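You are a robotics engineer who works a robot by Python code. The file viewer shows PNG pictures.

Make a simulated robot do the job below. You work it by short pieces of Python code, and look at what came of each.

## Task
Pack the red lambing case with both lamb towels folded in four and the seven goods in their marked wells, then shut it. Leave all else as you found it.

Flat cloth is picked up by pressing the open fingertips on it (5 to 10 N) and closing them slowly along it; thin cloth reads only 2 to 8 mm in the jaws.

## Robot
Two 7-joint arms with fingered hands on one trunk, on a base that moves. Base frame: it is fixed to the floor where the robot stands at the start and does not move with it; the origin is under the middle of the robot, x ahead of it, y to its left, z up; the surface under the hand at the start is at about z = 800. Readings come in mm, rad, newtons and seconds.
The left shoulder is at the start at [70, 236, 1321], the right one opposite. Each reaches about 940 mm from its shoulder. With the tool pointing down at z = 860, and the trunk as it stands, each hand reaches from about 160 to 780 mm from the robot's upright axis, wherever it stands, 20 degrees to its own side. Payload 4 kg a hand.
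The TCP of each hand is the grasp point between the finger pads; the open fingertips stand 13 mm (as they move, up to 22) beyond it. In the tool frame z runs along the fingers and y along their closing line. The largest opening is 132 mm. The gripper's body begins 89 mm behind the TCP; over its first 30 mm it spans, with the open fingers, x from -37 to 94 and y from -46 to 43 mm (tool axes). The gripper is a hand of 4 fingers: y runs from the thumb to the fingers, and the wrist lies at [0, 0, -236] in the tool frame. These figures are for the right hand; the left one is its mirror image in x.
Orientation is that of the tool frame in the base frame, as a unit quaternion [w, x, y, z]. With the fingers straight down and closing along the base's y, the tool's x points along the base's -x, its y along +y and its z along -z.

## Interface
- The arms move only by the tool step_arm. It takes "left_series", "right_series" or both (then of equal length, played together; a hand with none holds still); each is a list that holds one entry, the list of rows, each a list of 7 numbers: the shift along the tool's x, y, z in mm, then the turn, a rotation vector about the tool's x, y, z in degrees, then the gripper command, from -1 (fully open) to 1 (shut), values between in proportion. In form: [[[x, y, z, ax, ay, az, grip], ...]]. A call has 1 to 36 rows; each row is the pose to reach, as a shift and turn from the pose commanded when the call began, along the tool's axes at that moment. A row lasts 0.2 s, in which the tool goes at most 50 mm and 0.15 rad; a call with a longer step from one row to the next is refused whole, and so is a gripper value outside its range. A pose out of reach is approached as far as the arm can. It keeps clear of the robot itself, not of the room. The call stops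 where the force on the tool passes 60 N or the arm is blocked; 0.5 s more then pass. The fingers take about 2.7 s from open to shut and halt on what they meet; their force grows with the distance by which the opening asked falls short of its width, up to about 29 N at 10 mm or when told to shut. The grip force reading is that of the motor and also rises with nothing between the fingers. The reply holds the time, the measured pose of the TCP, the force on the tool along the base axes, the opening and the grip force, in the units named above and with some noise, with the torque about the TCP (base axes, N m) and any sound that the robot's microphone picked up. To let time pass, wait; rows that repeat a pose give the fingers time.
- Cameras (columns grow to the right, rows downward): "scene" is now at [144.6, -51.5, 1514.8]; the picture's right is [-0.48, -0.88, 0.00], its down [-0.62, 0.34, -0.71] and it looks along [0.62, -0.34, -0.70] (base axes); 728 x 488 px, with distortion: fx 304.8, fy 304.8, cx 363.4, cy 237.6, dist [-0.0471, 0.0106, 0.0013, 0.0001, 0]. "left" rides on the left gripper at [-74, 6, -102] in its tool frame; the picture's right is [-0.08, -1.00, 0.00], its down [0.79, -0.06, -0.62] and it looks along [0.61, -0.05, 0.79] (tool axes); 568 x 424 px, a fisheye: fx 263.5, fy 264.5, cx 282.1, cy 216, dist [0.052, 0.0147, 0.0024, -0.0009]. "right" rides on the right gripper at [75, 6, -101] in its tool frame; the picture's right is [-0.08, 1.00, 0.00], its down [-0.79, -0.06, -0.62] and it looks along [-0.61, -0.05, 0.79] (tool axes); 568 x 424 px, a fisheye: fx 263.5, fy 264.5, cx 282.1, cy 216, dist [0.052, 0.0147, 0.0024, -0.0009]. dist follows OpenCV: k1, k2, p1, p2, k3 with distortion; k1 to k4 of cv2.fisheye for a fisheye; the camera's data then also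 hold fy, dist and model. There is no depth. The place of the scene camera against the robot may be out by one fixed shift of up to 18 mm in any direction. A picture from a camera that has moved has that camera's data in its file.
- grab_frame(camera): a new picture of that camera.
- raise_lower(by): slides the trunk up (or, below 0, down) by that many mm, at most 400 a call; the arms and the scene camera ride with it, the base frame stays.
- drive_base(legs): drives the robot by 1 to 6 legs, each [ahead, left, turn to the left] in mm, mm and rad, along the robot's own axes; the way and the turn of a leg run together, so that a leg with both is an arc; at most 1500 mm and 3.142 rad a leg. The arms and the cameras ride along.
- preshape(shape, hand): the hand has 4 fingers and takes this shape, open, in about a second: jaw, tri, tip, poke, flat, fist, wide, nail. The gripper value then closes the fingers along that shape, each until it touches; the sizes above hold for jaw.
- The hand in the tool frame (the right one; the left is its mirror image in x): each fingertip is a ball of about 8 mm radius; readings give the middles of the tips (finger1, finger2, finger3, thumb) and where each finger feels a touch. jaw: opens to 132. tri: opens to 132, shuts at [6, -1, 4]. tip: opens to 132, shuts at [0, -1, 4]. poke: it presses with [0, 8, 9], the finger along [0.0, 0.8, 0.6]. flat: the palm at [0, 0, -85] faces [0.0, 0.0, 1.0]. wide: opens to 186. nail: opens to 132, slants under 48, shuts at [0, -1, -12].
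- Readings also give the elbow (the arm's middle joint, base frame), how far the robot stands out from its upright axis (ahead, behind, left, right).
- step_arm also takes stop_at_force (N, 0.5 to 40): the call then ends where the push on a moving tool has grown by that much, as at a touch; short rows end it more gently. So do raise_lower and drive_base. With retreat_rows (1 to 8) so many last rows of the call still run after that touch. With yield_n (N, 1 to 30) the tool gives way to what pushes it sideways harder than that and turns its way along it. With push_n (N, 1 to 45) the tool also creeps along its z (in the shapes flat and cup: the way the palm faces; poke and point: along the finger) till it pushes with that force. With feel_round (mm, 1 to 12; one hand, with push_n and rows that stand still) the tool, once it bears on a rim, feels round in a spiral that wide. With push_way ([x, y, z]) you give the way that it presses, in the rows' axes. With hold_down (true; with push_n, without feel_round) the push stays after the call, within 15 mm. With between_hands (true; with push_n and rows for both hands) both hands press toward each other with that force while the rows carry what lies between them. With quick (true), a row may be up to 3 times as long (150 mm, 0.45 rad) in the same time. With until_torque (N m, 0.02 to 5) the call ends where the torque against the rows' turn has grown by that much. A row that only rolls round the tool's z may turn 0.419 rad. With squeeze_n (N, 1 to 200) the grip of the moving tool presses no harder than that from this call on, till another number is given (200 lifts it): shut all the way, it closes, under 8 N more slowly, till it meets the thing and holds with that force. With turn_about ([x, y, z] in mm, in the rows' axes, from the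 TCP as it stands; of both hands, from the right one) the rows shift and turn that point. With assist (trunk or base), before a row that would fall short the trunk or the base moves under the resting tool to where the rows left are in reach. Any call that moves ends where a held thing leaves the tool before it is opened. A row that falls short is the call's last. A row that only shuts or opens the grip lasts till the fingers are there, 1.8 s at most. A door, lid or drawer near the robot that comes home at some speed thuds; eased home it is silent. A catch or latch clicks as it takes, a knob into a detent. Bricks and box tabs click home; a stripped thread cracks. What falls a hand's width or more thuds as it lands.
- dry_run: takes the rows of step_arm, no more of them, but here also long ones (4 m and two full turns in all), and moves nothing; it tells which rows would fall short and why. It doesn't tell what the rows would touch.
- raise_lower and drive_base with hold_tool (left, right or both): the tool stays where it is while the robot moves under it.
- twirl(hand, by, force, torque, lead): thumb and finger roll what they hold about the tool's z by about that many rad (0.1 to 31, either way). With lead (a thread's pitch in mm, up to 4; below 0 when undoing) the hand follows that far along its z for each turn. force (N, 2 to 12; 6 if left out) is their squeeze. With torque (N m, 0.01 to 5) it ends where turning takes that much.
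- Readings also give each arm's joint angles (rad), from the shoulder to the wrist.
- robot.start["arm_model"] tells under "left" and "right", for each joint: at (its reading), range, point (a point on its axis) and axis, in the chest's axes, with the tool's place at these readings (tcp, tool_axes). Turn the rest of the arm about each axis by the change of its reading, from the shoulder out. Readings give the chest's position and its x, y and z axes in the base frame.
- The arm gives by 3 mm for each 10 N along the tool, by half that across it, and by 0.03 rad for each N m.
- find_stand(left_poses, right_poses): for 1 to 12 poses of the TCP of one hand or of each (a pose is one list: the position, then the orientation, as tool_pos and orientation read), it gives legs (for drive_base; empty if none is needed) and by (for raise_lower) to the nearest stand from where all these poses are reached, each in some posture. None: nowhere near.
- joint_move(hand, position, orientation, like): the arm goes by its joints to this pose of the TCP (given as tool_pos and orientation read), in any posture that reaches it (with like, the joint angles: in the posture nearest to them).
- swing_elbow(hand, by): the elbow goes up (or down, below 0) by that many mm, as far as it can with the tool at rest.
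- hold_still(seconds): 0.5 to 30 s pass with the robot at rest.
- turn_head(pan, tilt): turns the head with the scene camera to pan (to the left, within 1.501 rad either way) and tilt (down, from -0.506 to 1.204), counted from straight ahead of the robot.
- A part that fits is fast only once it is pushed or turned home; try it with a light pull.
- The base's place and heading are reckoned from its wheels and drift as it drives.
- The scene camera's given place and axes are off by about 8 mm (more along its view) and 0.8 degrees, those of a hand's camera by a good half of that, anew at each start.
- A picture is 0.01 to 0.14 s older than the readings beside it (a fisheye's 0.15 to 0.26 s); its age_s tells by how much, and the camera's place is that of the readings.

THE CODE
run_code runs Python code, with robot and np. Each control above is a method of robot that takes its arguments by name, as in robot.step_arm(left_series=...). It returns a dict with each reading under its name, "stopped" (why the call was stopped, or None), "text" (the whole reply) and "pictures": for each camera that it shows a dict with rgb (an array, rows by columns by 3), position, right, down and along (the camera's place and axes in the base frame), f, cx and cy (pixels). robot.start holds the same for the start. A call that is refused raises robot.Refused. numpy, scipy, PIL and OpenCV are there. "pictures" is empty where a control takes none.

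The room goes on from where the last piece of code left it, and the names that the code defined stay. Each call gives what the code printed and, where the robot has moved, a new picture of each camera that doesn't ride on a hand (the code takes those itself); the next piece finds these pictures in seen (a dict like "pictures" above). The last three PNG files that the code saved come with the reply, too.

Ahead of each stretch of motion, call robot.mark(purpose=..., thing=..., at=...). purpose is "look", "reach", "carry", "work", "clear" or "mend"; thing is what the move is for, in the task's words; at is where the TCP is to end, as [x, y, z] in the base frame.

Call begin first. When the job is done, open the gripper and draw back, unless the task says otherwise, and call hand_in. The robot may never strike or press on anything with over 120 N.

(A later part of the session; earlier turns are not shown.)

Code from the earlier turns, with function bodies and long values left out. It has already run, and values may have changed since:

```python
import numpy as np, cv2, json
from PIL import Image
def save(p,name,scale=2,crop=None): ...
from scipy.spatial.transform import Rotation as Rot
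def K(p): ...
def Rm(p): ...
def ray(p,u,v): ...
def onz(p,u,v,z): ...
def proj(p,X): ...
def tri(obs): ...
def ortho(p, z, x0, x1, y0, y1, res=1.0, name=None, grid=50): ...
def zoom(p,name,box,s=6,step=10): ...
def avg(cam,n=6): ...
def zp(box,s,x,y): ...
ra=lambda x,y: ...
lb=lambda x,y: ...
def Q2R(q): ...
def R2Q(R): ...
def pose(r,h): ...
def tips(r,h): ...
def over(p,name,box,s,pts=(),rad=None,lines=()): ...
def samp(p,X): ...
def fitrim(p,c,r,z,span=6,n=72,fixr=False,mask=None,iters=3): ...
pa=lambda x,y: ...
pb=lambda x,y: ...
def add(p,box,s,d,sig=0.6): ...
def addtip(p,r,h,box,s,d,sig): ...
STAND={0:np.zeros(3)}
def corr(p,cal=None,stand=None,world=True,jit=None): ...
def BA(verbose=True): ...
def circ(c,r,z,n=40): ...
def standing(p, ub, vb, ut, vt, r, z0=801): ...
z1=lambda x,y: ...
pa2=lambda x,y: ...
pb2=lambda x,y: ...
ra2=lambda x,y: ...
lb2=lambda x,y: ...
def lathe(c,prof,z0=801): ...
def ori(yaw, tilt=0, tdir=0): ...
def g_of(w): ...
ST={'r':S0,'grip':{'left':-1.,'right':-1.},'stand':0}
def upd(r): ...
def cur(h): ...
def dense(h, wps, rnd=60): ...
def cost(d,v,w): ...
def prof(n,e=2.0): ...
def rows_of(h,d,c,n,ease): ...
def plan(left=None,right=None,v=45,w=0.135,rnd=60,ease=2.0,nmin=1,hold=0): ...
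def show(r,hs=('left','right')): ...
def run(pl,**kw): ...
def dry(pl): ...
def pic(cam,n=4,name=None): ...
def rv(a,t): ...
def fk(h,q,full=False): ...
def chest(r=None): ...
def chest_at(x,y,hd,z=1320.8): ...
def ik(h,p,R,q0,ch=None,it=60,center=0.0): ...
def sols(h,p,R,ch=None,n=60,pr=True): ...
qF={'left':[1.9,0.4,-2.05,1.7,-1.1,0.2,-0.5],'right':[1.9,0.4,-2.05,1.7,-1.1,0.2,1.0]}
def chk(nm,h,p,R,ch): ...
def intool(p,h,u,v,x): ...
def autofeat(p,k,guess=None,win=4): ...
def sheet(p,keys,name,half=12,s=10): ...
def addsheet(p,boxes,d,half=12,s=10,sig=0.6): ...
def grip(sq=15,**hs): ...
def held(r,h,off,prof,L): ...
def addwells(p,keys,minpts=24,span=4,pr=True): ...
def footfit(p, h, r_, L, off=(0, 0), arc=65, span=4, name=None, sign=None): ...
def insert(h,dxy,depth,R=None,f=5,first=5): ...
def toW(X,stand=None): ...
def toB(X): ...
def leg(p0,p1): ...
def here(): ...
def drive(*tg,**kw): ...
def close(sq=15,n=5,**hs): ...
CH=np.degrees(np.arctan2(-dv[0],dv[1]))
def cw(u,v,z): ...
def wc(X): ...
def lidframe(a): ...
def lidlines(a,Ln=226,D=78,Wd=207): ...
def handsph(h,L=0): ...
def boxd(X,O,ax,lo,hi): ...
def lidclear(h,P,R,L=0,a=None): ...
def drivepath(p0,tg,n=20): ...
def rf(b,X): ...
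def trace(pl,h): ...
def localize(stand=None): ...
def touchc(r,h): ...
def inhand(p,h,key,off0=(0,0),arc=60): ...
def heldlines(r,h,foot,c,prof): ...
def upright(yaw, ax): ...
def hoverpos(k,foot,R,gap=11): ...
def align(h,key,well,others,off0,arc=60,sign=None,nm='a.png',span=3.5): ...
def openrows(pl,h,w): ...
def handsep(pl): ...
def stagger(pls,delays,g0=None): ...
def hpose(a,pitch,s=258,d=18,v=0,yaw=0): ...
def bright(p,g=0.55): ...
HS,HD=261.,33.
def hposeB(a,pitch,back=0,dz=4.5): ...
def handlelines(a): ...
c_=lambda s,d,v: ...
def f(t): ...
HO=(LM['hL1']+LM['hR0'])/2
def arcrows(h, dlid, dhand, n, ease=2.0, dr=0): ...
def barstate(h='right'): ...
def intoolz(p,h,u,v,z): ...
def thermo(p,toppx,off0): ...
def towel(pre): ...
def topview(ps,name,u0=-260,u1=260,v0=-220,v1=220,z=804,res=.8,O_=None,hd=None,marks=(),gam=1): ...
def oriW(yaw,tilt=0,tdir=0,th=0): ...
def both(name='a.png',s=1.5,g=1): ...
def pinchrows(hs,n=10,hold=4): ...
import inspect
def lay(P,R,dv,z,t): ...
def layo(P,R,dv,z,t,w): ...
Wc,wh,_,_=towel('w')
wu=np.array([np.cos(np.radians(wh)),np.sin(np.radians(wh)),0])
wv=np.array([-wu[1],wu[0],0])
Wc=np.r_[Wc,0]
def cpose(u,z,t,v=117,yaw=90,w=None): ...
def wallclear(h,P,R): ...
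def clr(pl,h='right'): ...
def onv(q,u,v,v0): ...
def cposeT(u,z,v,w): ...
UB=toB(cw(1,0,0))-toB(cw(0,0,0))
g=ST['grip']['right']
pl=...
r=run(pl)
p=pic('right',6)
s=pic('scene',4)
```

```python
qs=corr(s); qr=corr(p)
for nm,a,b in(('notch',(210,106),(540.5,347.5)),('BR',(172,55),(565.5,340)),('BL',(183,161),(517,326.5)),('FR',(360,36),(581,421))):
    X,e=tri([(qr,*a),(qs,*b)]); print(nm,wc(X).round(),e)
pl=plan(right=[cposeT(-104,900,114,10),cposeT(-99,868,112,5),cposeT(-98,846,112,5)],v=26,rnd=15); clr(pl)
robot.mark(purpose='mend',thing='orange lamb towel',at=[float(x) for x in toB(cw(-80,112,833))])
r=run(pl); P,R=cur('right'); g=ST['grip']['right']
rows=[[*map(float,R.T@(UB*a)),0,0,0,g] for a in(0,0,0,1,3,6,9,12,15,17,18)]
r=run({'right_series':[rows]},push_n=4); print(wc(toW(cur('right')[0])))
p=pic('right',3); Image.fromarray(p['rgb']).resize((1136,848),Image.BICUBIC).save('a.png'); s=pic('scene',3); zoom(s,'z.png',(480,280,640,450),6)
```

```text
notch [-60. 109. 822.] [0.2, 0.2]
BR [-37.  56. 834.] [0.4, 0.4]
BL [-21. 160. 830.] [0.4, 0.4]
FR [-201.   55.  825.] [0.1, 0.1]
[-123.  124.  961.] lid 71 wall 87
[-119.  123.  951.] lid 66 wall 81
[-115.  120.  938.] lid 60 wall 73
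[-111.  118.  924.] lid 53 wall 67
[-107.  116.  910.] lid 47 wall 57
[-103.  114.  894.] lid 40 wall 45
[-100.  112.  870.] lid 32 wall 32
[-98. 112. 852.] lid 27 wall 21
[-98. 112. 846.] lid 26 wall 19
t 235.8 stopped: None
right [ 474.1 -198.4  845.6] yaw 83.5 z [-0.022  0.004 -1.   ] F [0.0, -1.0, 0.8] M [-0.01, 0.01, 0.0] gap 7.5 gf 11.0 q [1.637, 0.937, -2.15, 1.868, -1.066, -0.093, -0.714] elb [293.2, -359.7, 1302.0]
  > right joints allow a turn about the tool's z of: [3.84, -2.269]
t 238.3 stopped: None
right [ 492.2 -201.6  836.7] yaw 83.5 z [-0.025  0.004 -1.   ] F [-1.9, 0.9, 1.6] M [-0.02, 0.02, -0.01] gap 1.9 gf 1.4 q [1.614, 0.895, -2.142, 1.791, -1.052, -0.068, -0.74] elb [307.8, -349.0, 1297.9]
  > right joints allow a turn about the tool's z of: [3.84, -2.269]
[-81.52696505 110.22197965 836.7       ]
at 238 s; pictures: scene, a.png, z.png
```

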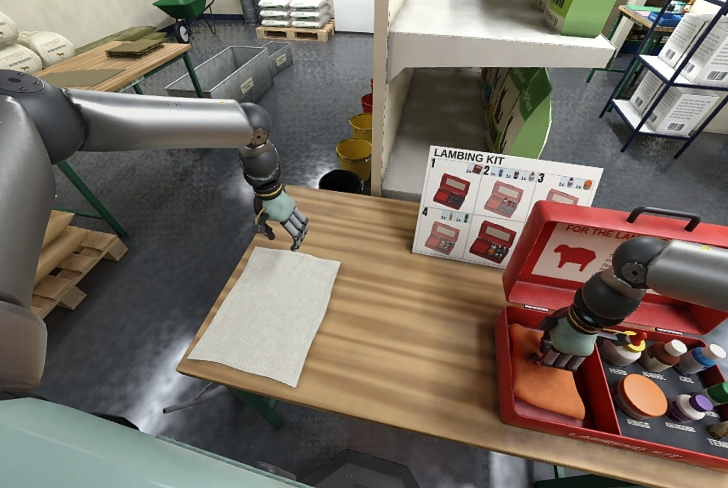

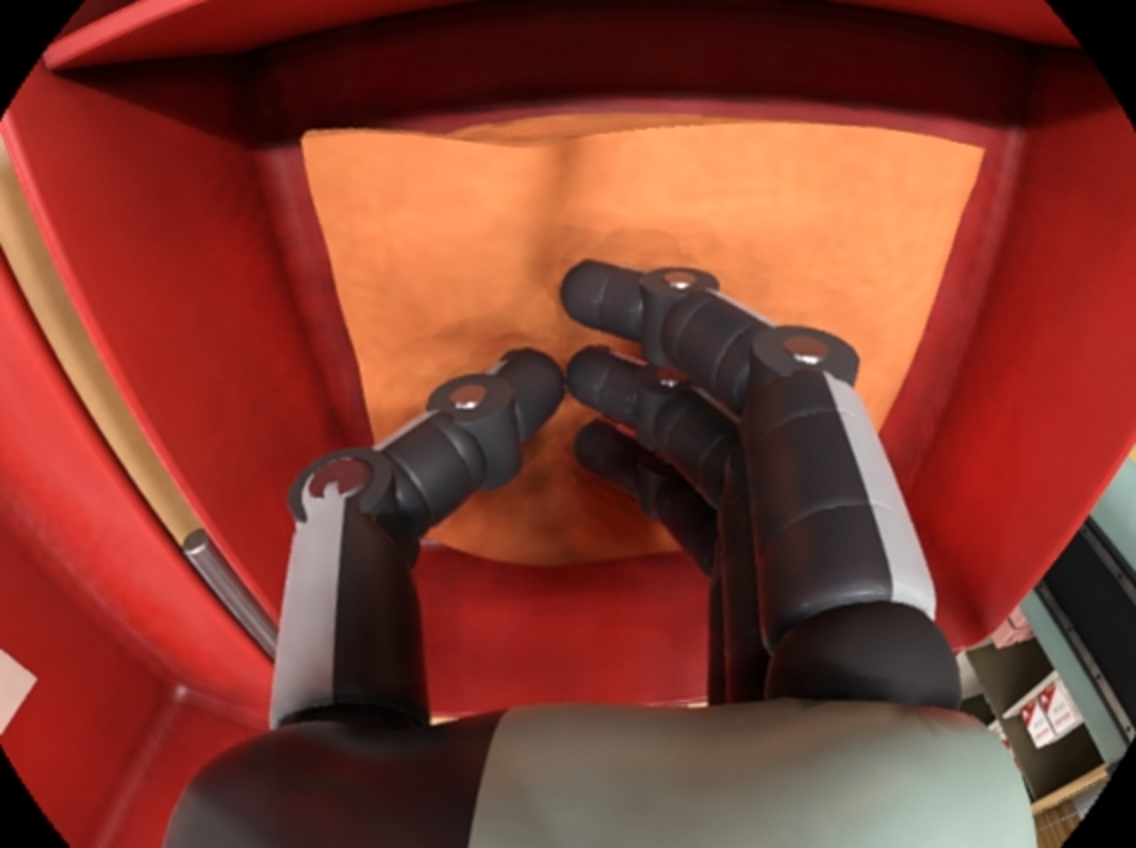

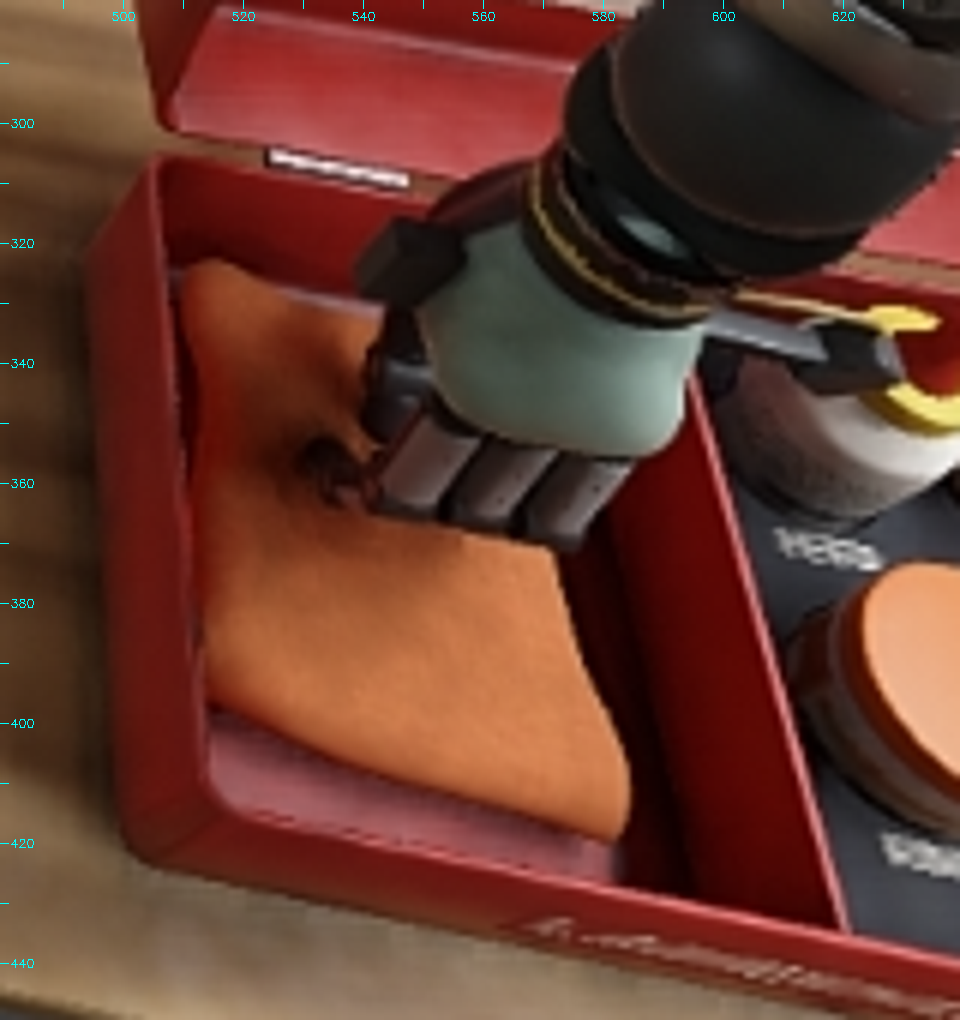

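```python
qr=corr(p); print('top BR',wc(onz(qr,151.5,66,821)).round(),'bottom BR',wc(onz(qr,224,66.5,810)).round(),'fold',wc(onz(qr,492,74,822)).round())
zoom(p,'g.png',(140,45,340,100),7)
pl=plan(right=[cposeT(-84,870,112,10),cposeT(-100,930,135,30),cposeT(-115,965,165,44)],v=30,rnd=20); clr(pl)
robot.mark(purpose='clear',thing='orange lamb towel',at=[float(x) for x in toB(cw(-115,165,965))])
r=run(pl)
p=pic('right',6); Image.fromarray(p['rgb']).resize((1136,848),Image.BICUBIC).save('a.png'); s=pic('scene',4)
topview([p,s],'t.png',-260,20,-30,240,z=820,res=.45,O_=HO,hd=CH)
```

```text
top BR [-28.  46. 821.] bottom BR [-60.  53. 810.] fold [-199.   54.  822.]
[-82. 111. 844.] lid 10 wall 3
[-84. 113. 866.] lid 16 wall 18
[-90. 121. 893.] lid 27 wall 34
[-97. 132. 920.] lid 39 wall 53
[-106.  147.  944.] lid 51 wall 60
[-113.  160.  960.] lid 61 wall 69
[-115.  165.  965.] lid 64 wall 73
t 240.1 stopped: None
right [ 465.9 -141.   966.9] yaw 83.0 z [-0.026 -0.007 -1.   ] F [-0.1, 0.2, -0.8] M [0.0, 0.04, 0.02] gap 38.6 gf 0.1 q [1.885, 0.899, -2.056, 2.117, -1.285, 0.059, -0.421] elb [297.2, -347.7, 1362.9]
  > right joints allow a turn about the tool's z of: [3.316, -2.618]
at 240 s; pictures: scene, g.png, a.png, t.png
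```

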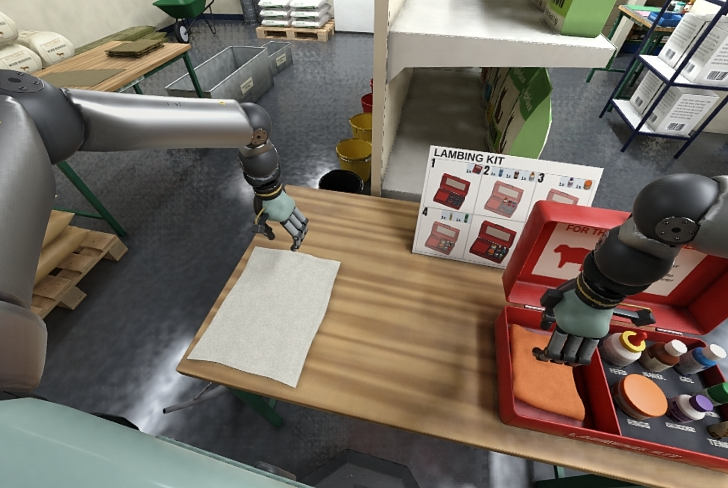

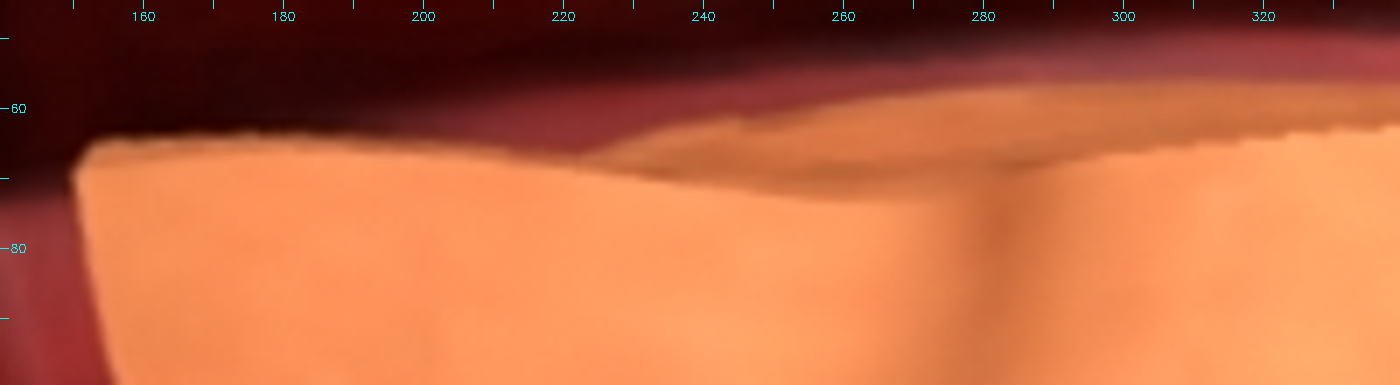

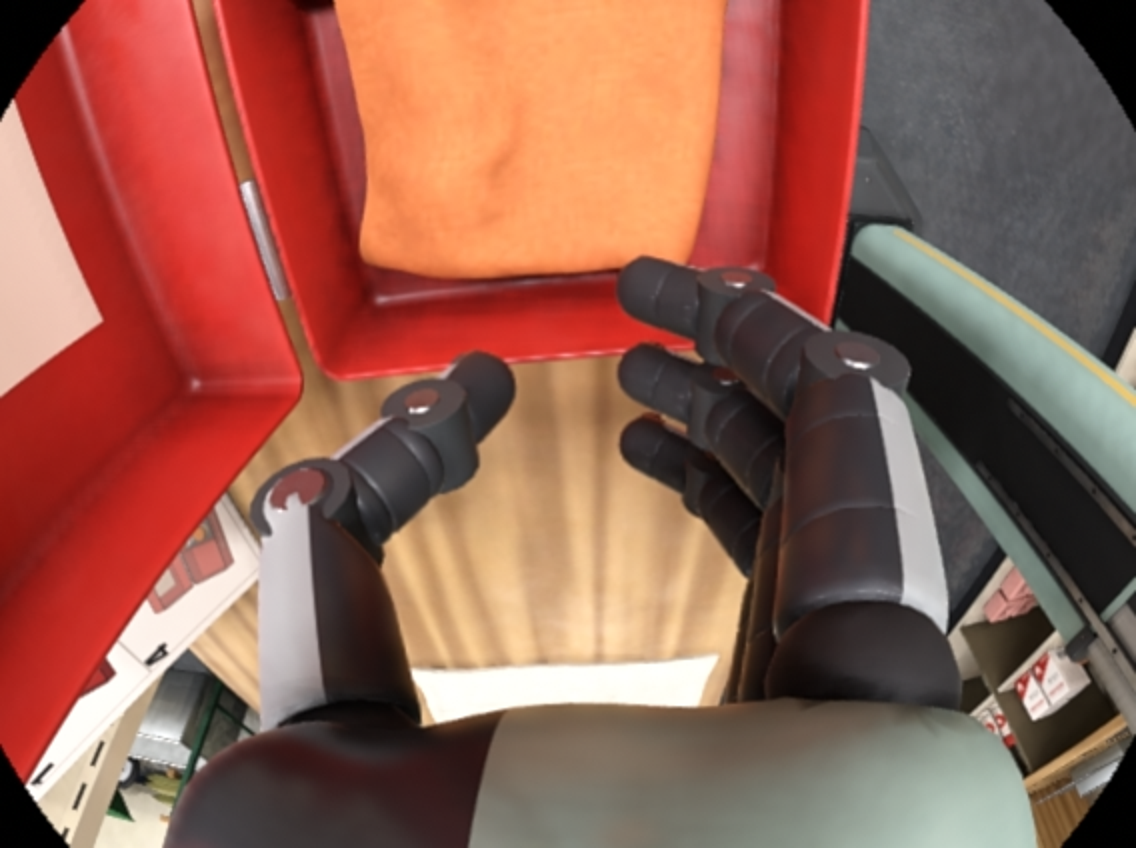

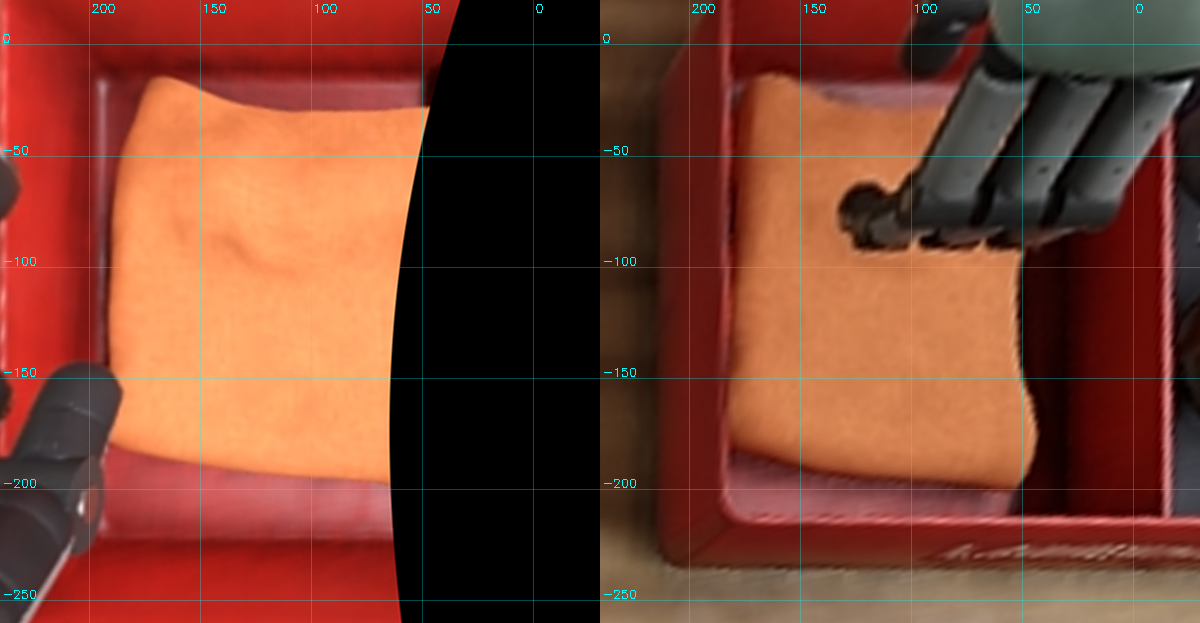

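```python
def lidtest(st,p0,p1,verbose=False,zc=1320.8):
    ch=chest_at(*st,z=zc); q=np.array(qF['right']); worst=9; E=0
    for a in(100,80,60,40,20,0):
        X,R=hpose(a,p1+(p0-p1)*a/100,HS,HD); q,e,m,el=ik('right',X-R[:,2]*5,R,q,ch,center=.3,it=50); worst=min(worst,m); E=max(E,e)
        if verbose: print(a,'err %.1f m %.2f'%(e,m),q.round(2),el.round())
    return E,worst
def laytest(st,h='left',verbose=False):
    ch=chest_at(*st); q=np.array(qF[h]); q[6]=-.5; worst=9; E=0
    for u,z,t in((-72,1080,4),(-40,985,7),(-158,885,11)):
        q,e,m,el=ik(h,cw(u,117,z),ori(CH+90,t,CH),q,ch,center=.3,it=50); worst=min(worst,m); E=max(E,e)
        if verbose: print(u,z,'err %.1f m %.2f'%(e,m),q.round(2),el.round())
    return E,worst
import time; t0=time.time()
for st in[(-60,-250,-15),(-100,-250,-15),(-100,-150,-6),(-140,-150,-6),(-140,-250,-6),(-100,-100,-6),(-100,-200,-6),(-60,-200,-6)]:
    print(st,'lay L %.0f %.2f'%laytest(st),' '.join('| %d-%d: %.0f %.2f'%((p0,p1)+lidtest(st,p0,p1)) for p0,p1 in((68,40),(68,20),(50,30),(50,10))))
print(time.time()-t0)
```

```text
(-60, -250, -15) lay L 0 0.20 | 68-40: 65 0.00 | 68-20: 166 0.00 | 50-30: 116 0.00 | 50-10: 224 0.00
(-100, -250, -15) lay L 0 0.20 | 68-40: 35 0.00 | 68-20: 132 0.00 | 50-30: 84 0.00 | 50-10: 295 0.00
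(-100, -150, -6) lay L 0 0.25 | 68-40: 25 0.00 | 68-20: 148 0.00 | 50-30: 86 0.00 | 50-10: 209 0.00
(-140, -150, -6) lay L 0 0.22 | 68-40: 0 0.00 | 68-20: 123 0.00 | 50-30: 64 0.00 | 50-10: 184 0.00
(-140, -250, -6) lay L 0 0.22 | 68-40: 11 0.00 | 68-20: 119 0.00 | 50-30: 65 0.00 | 50-10: 172 0.00
(-100, -100, -6) lay L 0 0.24 | 68-40: 60 0.00 | 68-20: 164 0.00 | 50-30: 92 0.00 | 50-10: 223 0.00
(-100, -200, -6) lay L 0 0.25 | 68-40: 31 0.00 | 68-20: 146 0.00 | 50-30: 88 0.00 | 50-10: 204 0.00
(-60, -200, -6) lay L 0 0.27 | 68-40: 62 0.00 | 68-20: 178 0.00 | 50-30: 120 0.00 | 50-10: 236 0.00
5.26077127456665
at 240 s; pictures: none, as the robot has not moved
```

```python
lidtest((-140,-150,-6),68,40,True); print(); lidtest((-100,-200,-6),68,40,True); print()
for zc in(1320.8,1220,1420):
  for st in[(-100,-200,-6),(-140,-200,-6),(-180,-200,-6),(-100,-300,-6),(-60,-330,0),(-100,-330,10)]:
    print(zc,st,' '.join('| %d-%d: %.0f %.2f'%((p0,p1)+lidtest(st,p0,p1,zc=zc)) for p0,p1 in((68,60),(68,50),(68,40),(55,40))))
```

```text
100 err 0.1 m 0.29 [ 1.86 -0.11 -2.25  0.49 -1.13  0.52 -0.81] [ 240. -360. 1400.]
80 err 0.0 m 0.26 [ 1.97  0.29 -1.9   1.37 -1.21 -0.   -0.48] [ 210. -494. 1447.]
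60 err 0.0 m 0.27 [ 2.05  0.42 -1.94  1.87 -1.2  -0.21 -0.14] [ 186. -533. 1464.]
40 err 0.0 m 0.24 [ 2.04  0.37 -2.05  2.2  -1.22 -0.47  0.22] [ 193. -520. 1462.]
20 err 0.0 m 0.18 [ 1.96  0.09 -2.27  2.32 -1.29 -0.77  0.69] [ 229. -430. 1437.]
0 err 0.1 m 0.00 [ 1.72 -0.3  -2.56  2.19 -1.47 -0.96  1.23] [ 239. -305. 1346.]

100 err 0.0 m 0.26 [ 1.91 -0.01 -2.02  0.83 -1.2   0.26 -0.66] [ 275. -441. 1426.]
80 err 0.0 m 0.27 [ 2.04  0.23 -1.94  1.52 -1.2   0.01 -0.28] [ 247. -522. 1470.]
60 err 0.0 m 0.27 [ 2.13  0.28 -1.98  1.97 -1.2  -0.17  0.09] [ 229. -538. 1493.]
40 err 0.0 m 0.25 [ 2.15  0.13 -2.08  2.26 -1.22 -0.4   0.51] [ 237. -489. 1501.]
20 err 0.0 m 0.13 [ 2.05 -0.24 -2.25  2.35 -1.33 -0.63  1.05] [ 255. -365. 1457.]
0 err 30.6 m 0.00 [ 1.74 -0.4  -2.47  2.2  -1.47 -0.83  1.26] [ 268. -319. 1352.]

1320.8 (-100, -200, -6) | 68-60: 0 0.20 | 68-50: 0 0.07 | 68-40: 31 0.00 | 55-40: 31 0.00
1320.8 (-140, -200, -6) | 68-60: 0 0.13 | 68-50: 0 0.13 | 68-40: 0 0.00 | 55-40: 0 0.00
1320.8 (-180, -200, -6) | 68-60: 67 0.00 | 68-50: 67 0.00 | 68-40: 67 0.00 | 55-40: 0 0.03
1320.8 (-100, -300, -6) | 68-60: 0 0.06 | 68-50: 2 0.00 | 68-40: 54 0.00 | 55-40: 54 0.00
1320.8 (-60, -330, 0) | 68-60: 0 0.03 | 68-50: 35 0.00 | 68-40: 91 0.00 | 55-40: 91 0.00
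1320.8 (-100, -330, 10) | 68-60: 0 0.16 | 68-50: 0 0.00 | 68-40: 55 0.00 | 55-40: 55 0.00
1220 (-100, -200, -6) | 68-60: 0 0.14 | 68-50: 0 0.09 | 68-40: 13 0.00 | 55-40: 13 0.00
1220 (-140, -200, -6) | 68-60: 25 0.00 | 68-50: 25 0.00 | 68-40: 25 0.00 | 55-40: 0 0.06
1220 (-180, -200, -6) | 68-60: 314 0.00 | 68-50: 378 0.00 | 68-40: 421 0.00 | 55-40: 0 0.12
1220 (-100, -300, -6) | 68-60: 3 0.00 | 68-50: 3 0.00 | 68-40: 40 0.00 | 55-40: 40 0.00
1220 (-60, -330, 0) | 68-60: 0 0.08 | 68-50: 16 0.00 | 68-40: 72 0.00 | 55-40: 72 0.00
1220 (-100, -330, 10) | 68-60: 0 0.16 | 68-50: 0 0.05 | 68-40: 34 0.00 | 55-40: 34 0.00
1420 (-100, -200, -6) | 68-60: 0 0.17 | 68-50: 0 0.01 | 68-40: 35 0.00 | 55-40: 35 0.00
1420 (-140, -200, -6) | 68-60: 0 0.19 | 68-50: 0 0.18 | 68-40: 0 0.00 | 55-40: 0 0.00
1420 (-180, -200, -6) | 68-60: 50 0.00 | 68-50: 50 0.00 | 68-40: 50 0.00 | 55-40: 0 0.11
1420 (-100, -300, -6) | 68-60: 0 0.09 | 68-50: 0 0.00 | 68-40: 34 0.00 | 55-40: 34 0.00
1420 (-60, -330, 0) | 68-60: 0 0.05 | 68-50: 24 0.00 | 68-40: 75 0.00 | 55-40: 75 0.00
1420 (-100, -330, 10) | 68-60: 0 0.09 | 68-50: 0 0.00 | 68-40: 48 0.00 | 55-40: 48 0.00
at 240 s; pictures: none, as the robot has not moved
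```

```python
s=pic('scene',4); q=corr(s)
print(onz(q,165,412,0).round(),onz(q,210,392,0).round(),onz(q,165,412,400).round())
th=np.linspace(0,2*np.pi,40); circ=np.c_[70+300*np.cos(th),440+300*np.sin(th),0*th]
im=bright(s,1.6)['rgb'].copy()
for a in proj(q,circ): 
    if 0<a[0]<728 and 0<a[1]<488: cv2.circle(im,(int(a[0]),int(a[1])),2,(255,255,0),-1)
Image.fromarray(im).crop((0,200,480,488)).resize((1440,864),Image.BICUBIC).save('z.png')
```

```text
[ 415. 1084.    0.] [519. 918.   0.] [362. 840. 400.]
at 240 s; pictures: z.png
```

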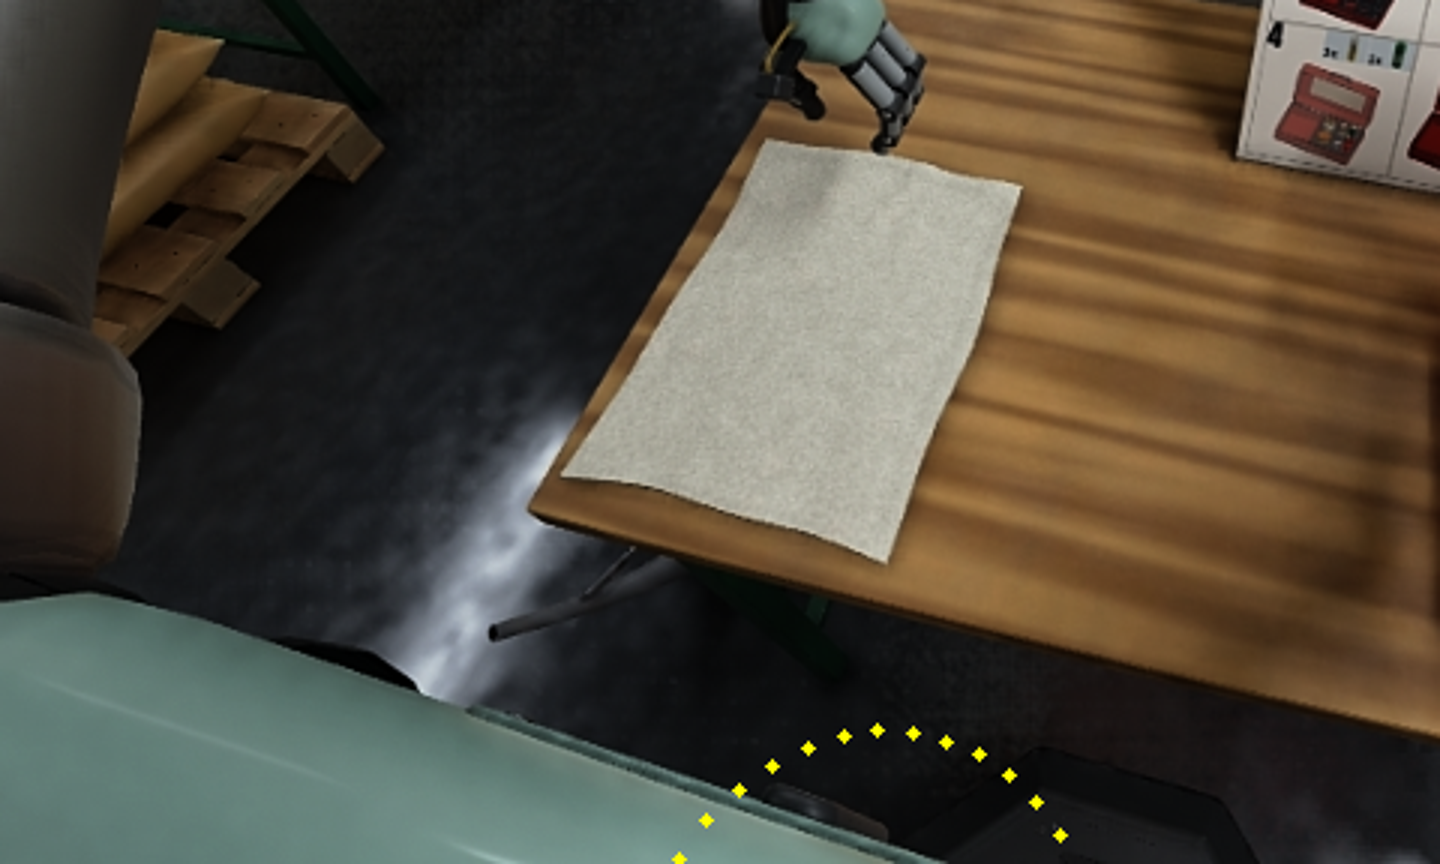

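```python
for st in((70,425,-7.5),(70,440,-7.5),(70,455,-7.5),(70,420,-3),(70,400,0)):
    ch=chest_at(*st); print('--',st)
    for dv,z,t in((0,816,0),(10,950,0),(-110,828,8),(-135,838,6)):
        chk('near %d'%dv,'right',Wc-135*wu+dv*wv+[0,0,z],ori(wh,t,wh+90),ch)
        chk('far  %d'%dv,'left',Wc+135*wu+dv*wv+[0,0,z],ori(wh+180,t,wh+90),ch)
    chk('2nd','left',Wc-60*wv+[0,0,818],ori(wh+90),ch); chk('2nd up','left',Wc-60*wv+[0,0,1050],ori(wh+90),ch)
```

```text
-- (70, 425, -7.5)
near 0 right err 0.0 margin 0.25 [ 1.33 -0.1  -1.95  1.58 -1.21 -0.23  1.68] [ 442.  204. 1231.]
far  0 left err 0.0 margin 0.29 [ 1.35  0.05 -1.9   0.73 -1.18  0.1   0.73] [ 500.  596. 1234.]
near 10 right err 0.0 margin 0.27 [ 1.75 -0.13 -1.92  1.81 -1.16  0.09  1.93] [ 449.  215. 1372.]
far  10 left err 0.0 margin 0.24 [ 1.67  0.17 -2.02  1.1  -1.23  0.28  0.96] [ 515.  638. 1344.]
near -110 right err 0.0 margin 0.35 [ 1.3   0.37 -1.89  1.95 -1.11 -0.38  1.5 ] [ 410.   45. 1224.]
far  -110 left err 18.5 margin 0.00 [ 1.41 -0.4  -2.57  0.49 -0.99  0.62  1.15] [ 450.  462. 1247.]
near -135 right err 0.0 margin 0.33 [ 1.35  0.41 -1.92  2.   -1.13 -0.36  1.53] [ 409.   33. 1241.]
far  -135 left err 23.2 margin 0.00 [ 1.46 -0.4  -2.57  0.57 -0.92  0.64  1.24] [ 453.  461. 1263.]
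2nd left err 0.0 margin 0.32 [ 1.4   0.17 -1.95  1.43 -1.14 -0.11 -0.31] [ 509.  638. 1252.]
2nd up left err 0.0 margin 0.31 [ 2.    0.21 -2.01  1.75 -1.16  0.36 -0.05] [ 489.  653. 1454.]
-- (70, 440, -7.5)
near 0 right err 0.0 margin 0.26 [ 1.34 -0.06 -1.96  1.62 -1.21 -0.24  1.68] [ 443.  205. 1233.]
far  0 left err 0.0 margin 0.29 [ 1.34 -0.   -1.91  0.66 -1.18  0.12  0.73] [ 496.  593. 1233.]
near 10 right err 0.0 margin 0.31 [ 1.75 -0.09 -1.93  1.85 -1.16  0.08  1.92] [ 450.  216. 1374.]
far  10 left err 0.0 margin 0.24 [ 1.67  0.13 -2.02  1.06 -1.23  0.3   0.96] [ 514.  638. 1342.]
near -110 right err 0.0 margin 0.35 [ 1.3   0.42 -1.89  1.97 -1.11 -0.38  1.47] [ 402.   45. 1224.]
far  -110 left err 29.0 margin 0.00 [ 1.43 -0.4  -2.57  0.54 -0.95  0.61  1.21] [ 451.  477. 1253.]
near -135 right err 0.0 margin 0.33 [ 1.35  0.46 -1.92  2.02 -1.13 -0.36  1.49] [ 401.   33. 1241.]
far  -135 left err 34.7 margin 0.00 [ 1.48 -0.4  -2.57  0.61 -0.88  0.63  1.29] [ 454.  476. 1268.]
2nd left err 0.0 margin 0.32 [ 1.4   0.13 -1.95  1.39 -1.15 -0.09 -0.3 ] [ 508.  639. 1251.]
2nd up left err 0.0 margin 0.31 [ 2.    0.16 -2.01  1.71 -1.15  0.37 -0.04] [ 489.  654. 1454.]
-- (70, 455, -7.5)
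near 0 right err 0.0 margin 0.27 [ 1.35 -0.02 -1.96  1.66 -1.2  -0.25  1.67] [ 443.  205. 1235.]
far  0 left err 0.0 margin 0.29 [ 1.34 -0.06 -1.94  0.59 -1.18  0.16  0.72] [ 490.  587. 1231.]
near 10 right err 0.0 margin 0.31 [ 1.76 -0.05 -1.94  1.89 -1.15  0.07  1.92] [ 450.  217. 1376.]
far  10 left err 0.0 margin 0.23 [ 1.66  0.09 -2.03  1.02 -1.23  0.31  0.96] [ 513.  638. 1340.]
near -110 right err 0.0 margin 0.36 [ 1.29  0.47 -1.88  1.98 -1.11 -0.38  1.44] [ 395.   46. 1225.]
far  -110 left err 40.1 margin 0.00 [ 1.45 -0.4  -2.57  0.58 -0.92  0.6   1.25] [ 453.  491. 1260.]
near -135 right err 0.0 margin 0.33 [ 1.34  0.51 -1.91  2.03 -1.13 -0.36  1.46] [ 392.   33. 1240.]
far  -135 left err 46.6 margin 0.00 [ 1.5  -0.4  -2.57  0.64 -0.84  0.62  1.33] [ 455.  491. 1273.]
2nd left err 0.0 margin 0.32 [ 1.39  0.09 -1.95  1.34 -1.15 -0.08 -0.3 ] [ 506.  639. 1249.]
2nd up left err 0.0 margin 0.31 [ 1.99  0.12 -2.01  1.67 -1.15  0.38 -0.03] [ 489.  654. 1453.]
-- (70, 420, -3)
near 0 right err 0.0 margin 0.26 [ 1.34 -0.03 -1.96  1.63 -1.2  -0.25  1.74] [ 461.  206. 1233.]
far  0 left err 0.0 margin 0.27 [ 1.34 -0.13 -2.    0.51 -1.17  0.22  0.66] [ 473.  564. 1230.]
near 10 right err 0.0 margin 0.31 [ 1.75 -0.06 -1.93  1.86 -1.16  0.07  1.99] [ 467.  217. 1374.]
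far  10 left err 0.0 margin 0.23 [ 1.66  0.04 -2.03  0.97 -1.24  0.33  0.89] [ 496.  622. 1338.]
near -110 right err 0.0 margin 0.35 [ 1.29  0.45 -1.89  2.   -1.12 -0.41  1.55] [ 428.   44. 1222.]
far  -110 left err 43.7 margin 0.00 [ 1.49 -0.4  -2.57  0.66 -0.87  0.58  1.24] [ 450.  486. 1269.]
near -135 right err 0.0 margin 0.33 [ 1.34  0.48 -1.92  2.05 -1.14 -0.39  1.58] [ 427.   32. 1238.]
far  -135 left err 50.9 margin 0.00 [ 1.53 -0.4  -2.57  0.72 -0.8   0.6   1.32] [ 452.  486. 1283.]
2nd left err 0.0 margin 0.32 [ 1.39  0.08 -1.95  1.35 -1.15 -0.08 -0.37] [ 490.  635. 1250.]
2nd up left err 0.0 margin 0.32 [ 2.    0.11 -2.    1.68 -1.15  0.38 -0.1 ] [ 471.  649. 1454.]
-- (70, 400, 0)
near 0 right err 0.0 margin 0.26 [ 1.34 -0.03 -1.95  1.62 -1.21 -0.24  1.78] [ 471.  207. 1233.]
far  0 left err 0.1 margin 0.21 [ 1.34 -0.19 -2.12  0.46 -1.13  0.33  0.66] [ 460.  544. 1230.]
near 10 right err 0.0 margin 0.30 [ 1.75 -0.06 -1.93  1.85 -1.16  0.07  2.03] [ 478.  218. 1373.]
far  10 left err 0.0 margin 0.23 [ 1.65 -0.   -2.04  0.92 -1.24  0.34  0.83] [ 484.  608. 1336.]
near -110 right err 0.0 margin 0.35 [ 1.28  0.44 -1.89  2.01 -1.12 -0.43  1.61] [ 447.   45. 1221.]
far  -110 left err 49.9 margin 0.00 [ 1.51 -0.4  -2.57  0.71 -0.84  0.56  1.24] [ 447.  486. 1276.]
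near -135 right err 0.0 margin 0.32 [ 1.33  0.48 -1.92  2.06 -1.14 -0.41  1.65] [ 447.   33. 1237.]
far  -135 left err 57.6 margin 0.00 [ 1.55 -0.4  -2.57  0.76 -0.76  0.58  1.32] [ 449.  486. 1289.]
2nd left err 0.0 margin 0.32 [ 1.39  0.06 -1.95  1.34 -1.15 -0.08 -0.41] [ 478.  631. 1249.]
2nd up left err 0.0 margin 0.32 [ 2.    0.1  -2.    1.67 -1.15  0.39 -0.14] [ 459.  644. 1454.]
at 240 s; pictures: none, as the robot has not moved
```

```python
for st in((92,410,-7.5),(92,425,-7.5)):
    ch=chest_at(*st); print('--',st)
    for dv,z,t in((0,816,0),(30,935,0),(-86,828,8),(-114,838,6)):
        chk('near %d'%dv,'right',Wc-133*wu+dv*wv+[0,0,z],ori(wh,t,wh+90),ch)
        chk('far  %d'%dv,'left',Wc+135*wu+dv*wv+[0,0,z],ori(wh+180,t,wh+90),ch)
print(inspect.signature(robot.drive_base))
P,R=cur('right'); Pw=toW(P); b0=here(); rel=Rot.from_euler('z',-b0[2],degrees=True).apply(Pw-np.r_[b0[:2],0]); Rrel=Rot.from_euler('z',-b0[2]+STAND[5][2],degrees=True).as_matrix()@R
print([round(lidclear('right',rf(b,rel),Rot.from_euler('z',b[2],degrees=True).as_matrix()@Rrel)) for b in drivepath(b0,[(92,415,-7.5)],10)])
```

```text
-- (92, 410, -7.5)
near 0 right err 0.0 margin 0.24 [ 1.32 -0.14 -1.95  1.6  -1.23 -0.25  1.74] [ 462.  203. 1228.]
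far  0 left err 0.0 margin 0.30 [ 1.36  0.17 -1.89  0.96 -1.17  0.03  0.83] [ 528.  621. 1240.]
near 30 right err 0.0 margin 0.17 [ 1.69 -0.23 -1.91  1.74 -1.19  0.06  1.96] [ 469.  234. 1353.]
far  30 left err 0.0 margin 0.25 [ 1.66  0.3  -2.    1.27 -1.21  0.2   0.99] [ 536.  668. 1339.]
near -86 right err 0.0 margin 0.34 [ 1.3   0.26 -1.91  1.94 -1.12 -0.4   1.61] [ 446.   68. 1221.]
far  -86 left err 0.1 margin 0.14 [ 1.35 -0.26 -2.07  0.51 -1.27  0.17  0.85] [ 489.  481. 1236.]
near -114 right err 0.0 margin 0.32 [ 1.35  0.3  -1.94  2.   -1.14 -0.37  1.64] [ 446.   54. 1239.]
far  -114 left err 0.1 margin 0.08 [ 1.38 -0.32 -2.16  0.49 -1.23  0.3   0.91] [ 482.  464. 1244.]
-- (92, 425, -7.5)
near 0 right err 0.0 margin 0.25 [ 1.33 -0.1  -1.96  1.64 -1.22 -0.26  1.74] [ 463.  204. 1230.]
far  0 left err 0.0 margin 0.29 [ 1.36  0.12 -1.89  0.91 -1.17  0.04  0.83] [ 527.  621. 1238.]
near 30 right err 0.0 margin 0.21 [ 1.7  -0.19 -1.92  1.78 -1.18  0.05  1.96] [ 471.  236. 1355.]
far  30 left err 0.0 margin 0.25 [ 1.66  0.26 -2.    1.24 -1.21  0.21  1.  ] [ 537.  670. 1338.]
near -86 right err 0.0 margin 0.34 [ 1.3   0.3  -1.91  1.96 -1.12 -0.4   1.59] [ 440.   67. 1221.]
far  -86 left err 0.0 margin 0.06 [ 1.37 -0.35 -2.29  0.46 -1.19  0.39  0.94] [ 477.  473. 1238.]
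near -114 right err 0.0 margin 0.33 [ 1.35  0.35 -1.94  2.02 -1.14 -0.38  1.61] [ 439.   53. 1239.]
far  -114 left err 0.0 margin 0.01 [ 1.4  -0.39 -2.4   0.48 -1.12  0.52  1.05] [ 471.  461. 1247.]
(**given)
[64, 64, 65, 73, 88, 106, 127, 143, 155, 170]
at 240 s; pictures: none, as the robot has not moved
```

```python
robot.mark(purpose='reach',thing='white lamb towel',at=[float(x) for x in toB(Wc-133*wu+[0,0,816])])
r=drive((92,405,-7.5),hold_tool='left')
s=pic('scene',6); l=pic('left',4); r_=pic('right',4)
bx=sheet(s,['wNL','wNR','wFL','wFR','tNL','tFL','cardL','cardTL','hL0','hL1'],'z.png')
bxl=sheet(l,['wFL','wFR'],'z2.png')
```

```text
legs [[-10.371, 220.396, 0.009]] now [ 95.6 403.5  -7.1]
t 245.0 stopped: None
left [703.6 424.3 916.1] yaw 172.0 z [-0.006 -0.022 -1.   ] F [-0.2, 0.5, 1.0] M [0.03, 0.01, -0.01] gap 53.2 gf 0.1 q [1.702, 0.283, -2.044, 1.344, -1.15, 0.225, 1.077] elb [545.1, 649.3, 1331.0]
right [490.8  83.9 965.7] yaw 83.8 z [-0.026 -0.004 -1.   ] F [-0.6, -0.4, 0.1] M [-0.01, -0.02, -0.01] gap 43.5 gf 0.0 q [1.894, 0.901, -2.051, 2.122, -1.292, 0.07, -0.417] elb [320.0, -127.7, 1361.5]
at 245 s; pictures: scene, z.png, z2.png
```

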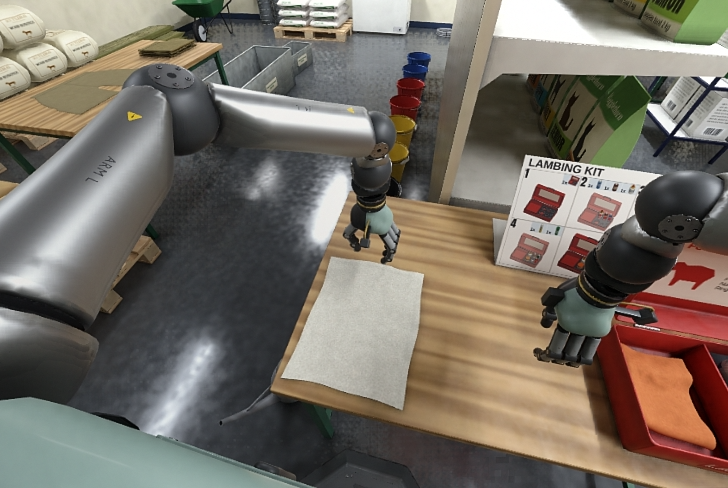

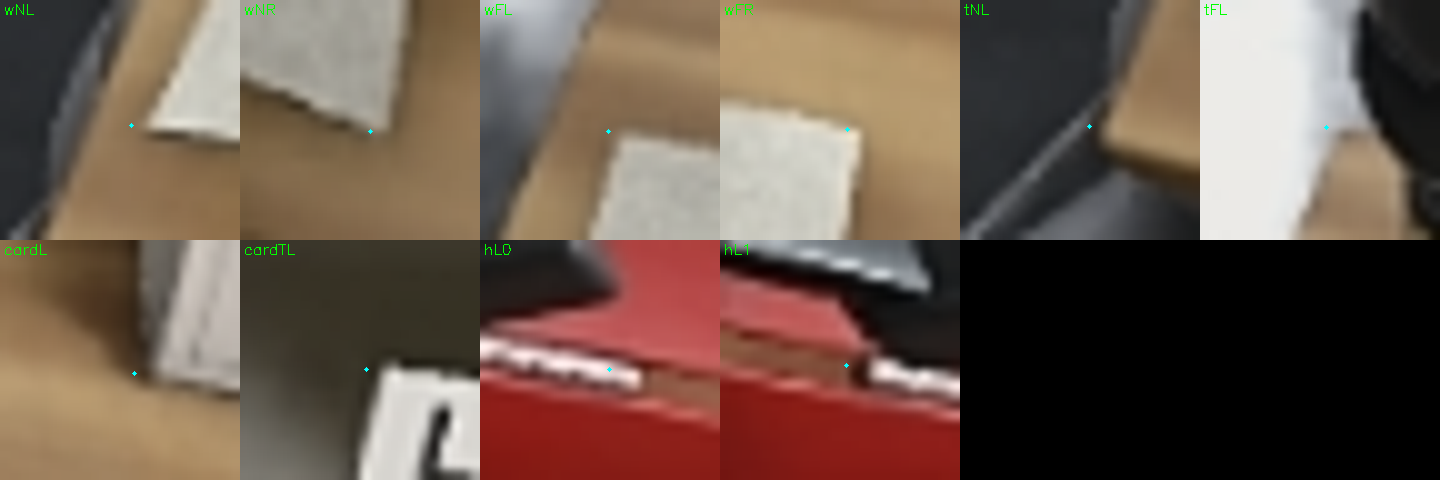

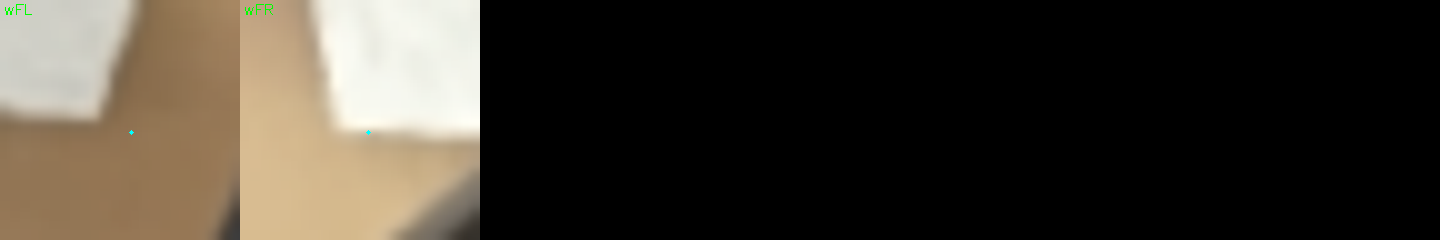

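```python
addsheet(s,bx,{'wNL':(146,130),'wNR':(387,134),'wFL':(620,135),'wFR':(863,130),'tNL':(1103,138),'tFL':(1338,133),'cardL':(152,377),'cardTL':(383,367),'hL0':(641,381),'hL1':(868,371)})
addsheet(l,bxl,{'wFL':(100,121),'wFR':(336,130)})
localize()
topview([s,l],'t.png',-220,220,-190,190,z=804,res=.6,O_=Wc,hd=wh)
```

```text
stand 6 [2.03 6.01 0.68] rms 0.57 here [ 96.5 407.   -7.1]
at 245 s; pictures: t.png
```

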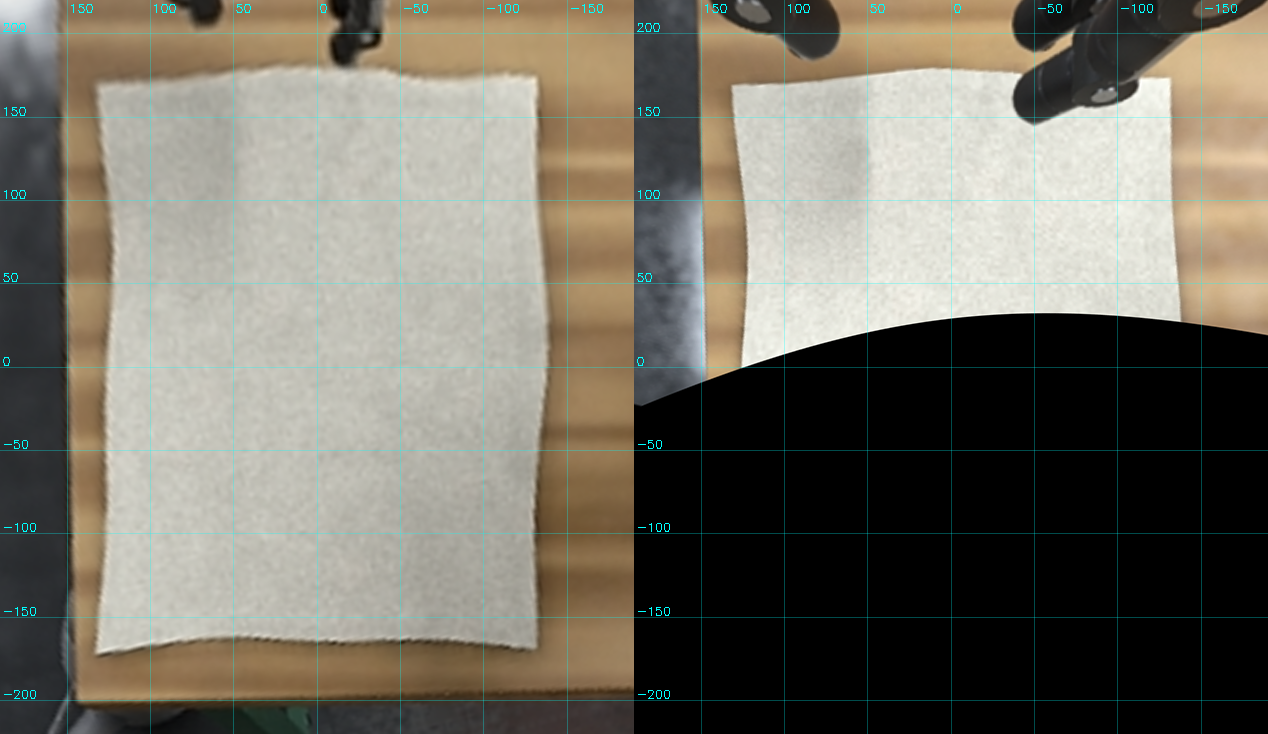

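```python
FW=Wc+139*wu-2*wv; NW=Wc-127*wu-2*wv
RLw=oriW(wh+180,0,0,-1.5); RRw=oriW(wh,0,0,-1.5)
pl_r=plan(right=[(toB(NW-90*wv+[0,0,915]),oriW(wh+18),54),(toB(NW+[0,0,860]),RRw,54),(toB(NW+[0,0,822]),RRw,54)],v=38,rnd=40)
pl_l=plan(left=[(toB(FW+[0,0,865]),RLw,54),(toB(FW+[0,0,822]),RLw,54)],v=20,rnd=20)
nr=len(pl_r['right_series'][0]); nl=len(pl_l['left_series'][0])
pl=stagger([pl_r,pl_l],[0,nr-nl]); print(handsep(pl)); d=dry(pl)
if 'every row is in reach' in d['text']:
    robot.mark(purpose='reach',thing='white lamb towel',at=[float(x) for x in toB(NW+[0,0,816])])
    r=run(pl); l,r_=both('a.png'); print(toB(FW),toB(NW))
    topview([l,r_],'t.png',-220,220,-190,190,z=804,res=.6,O_=Wc,hd=wh,marks=[toW(cur('left')[0]),toW(cur('right')[0])])
```

```text
[280, 264, 243, 221, 200, 181, 164, 148, 136, 126, 120, 113, 107, 104, 101, 101]
16 rows; every row is in reach
left fingertips at the last pose, as now bent (base frame): [[680.0, 385.0, 817.0], [702.0, 382.0, 817.0], [725.0, 378.0, 818.0], [712.0, 451.0, 817.0]]
right fingertips at the last pose, as now bent (base frame): [[427.0, 487.0, 818.0], [450.0, 483.0, 818.0], [472.0, 480.0, 818.0], [441.0, 423.0, 818.0]]
t 248.7 stopped: None
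left [709.2 416.7 822.8] yaw 172.0 z [-0.006 -0.022 -1.   ] F [0.7, 0.0, 0.5] M [-0.01, 0.02, 0.01] gap 53.2 gf 0.0 q [1.527, 0.192, -2.098, 1.148, -1.038, 0.182, 1.012] elb [540.9, 618.4, 1272.0]
right [445.9 454.6 823.6] yaw -8.4 z [ 0.004  0.026 -1.   ] F [-0.4, 0.3, 0.1] M [0.04, 0.02, -0.03] gap 53.0 gf 0.2 q [1.473, -0.145, -2.005, 1.717, -1.141, -0.169, 1.855] elb [475.1, 190.0, 1254.1]
  > left joints allow a turn about the tool's z of: [4.189, -2.269]
  > right joints allow a turn about the tool's z of: [1.222, -2.793]
[707.32081865 415.23499931   0.        ] [444.08870892 453.50844195   0.        ]
at 249 s; pictures: scene, a.png, t.png
```

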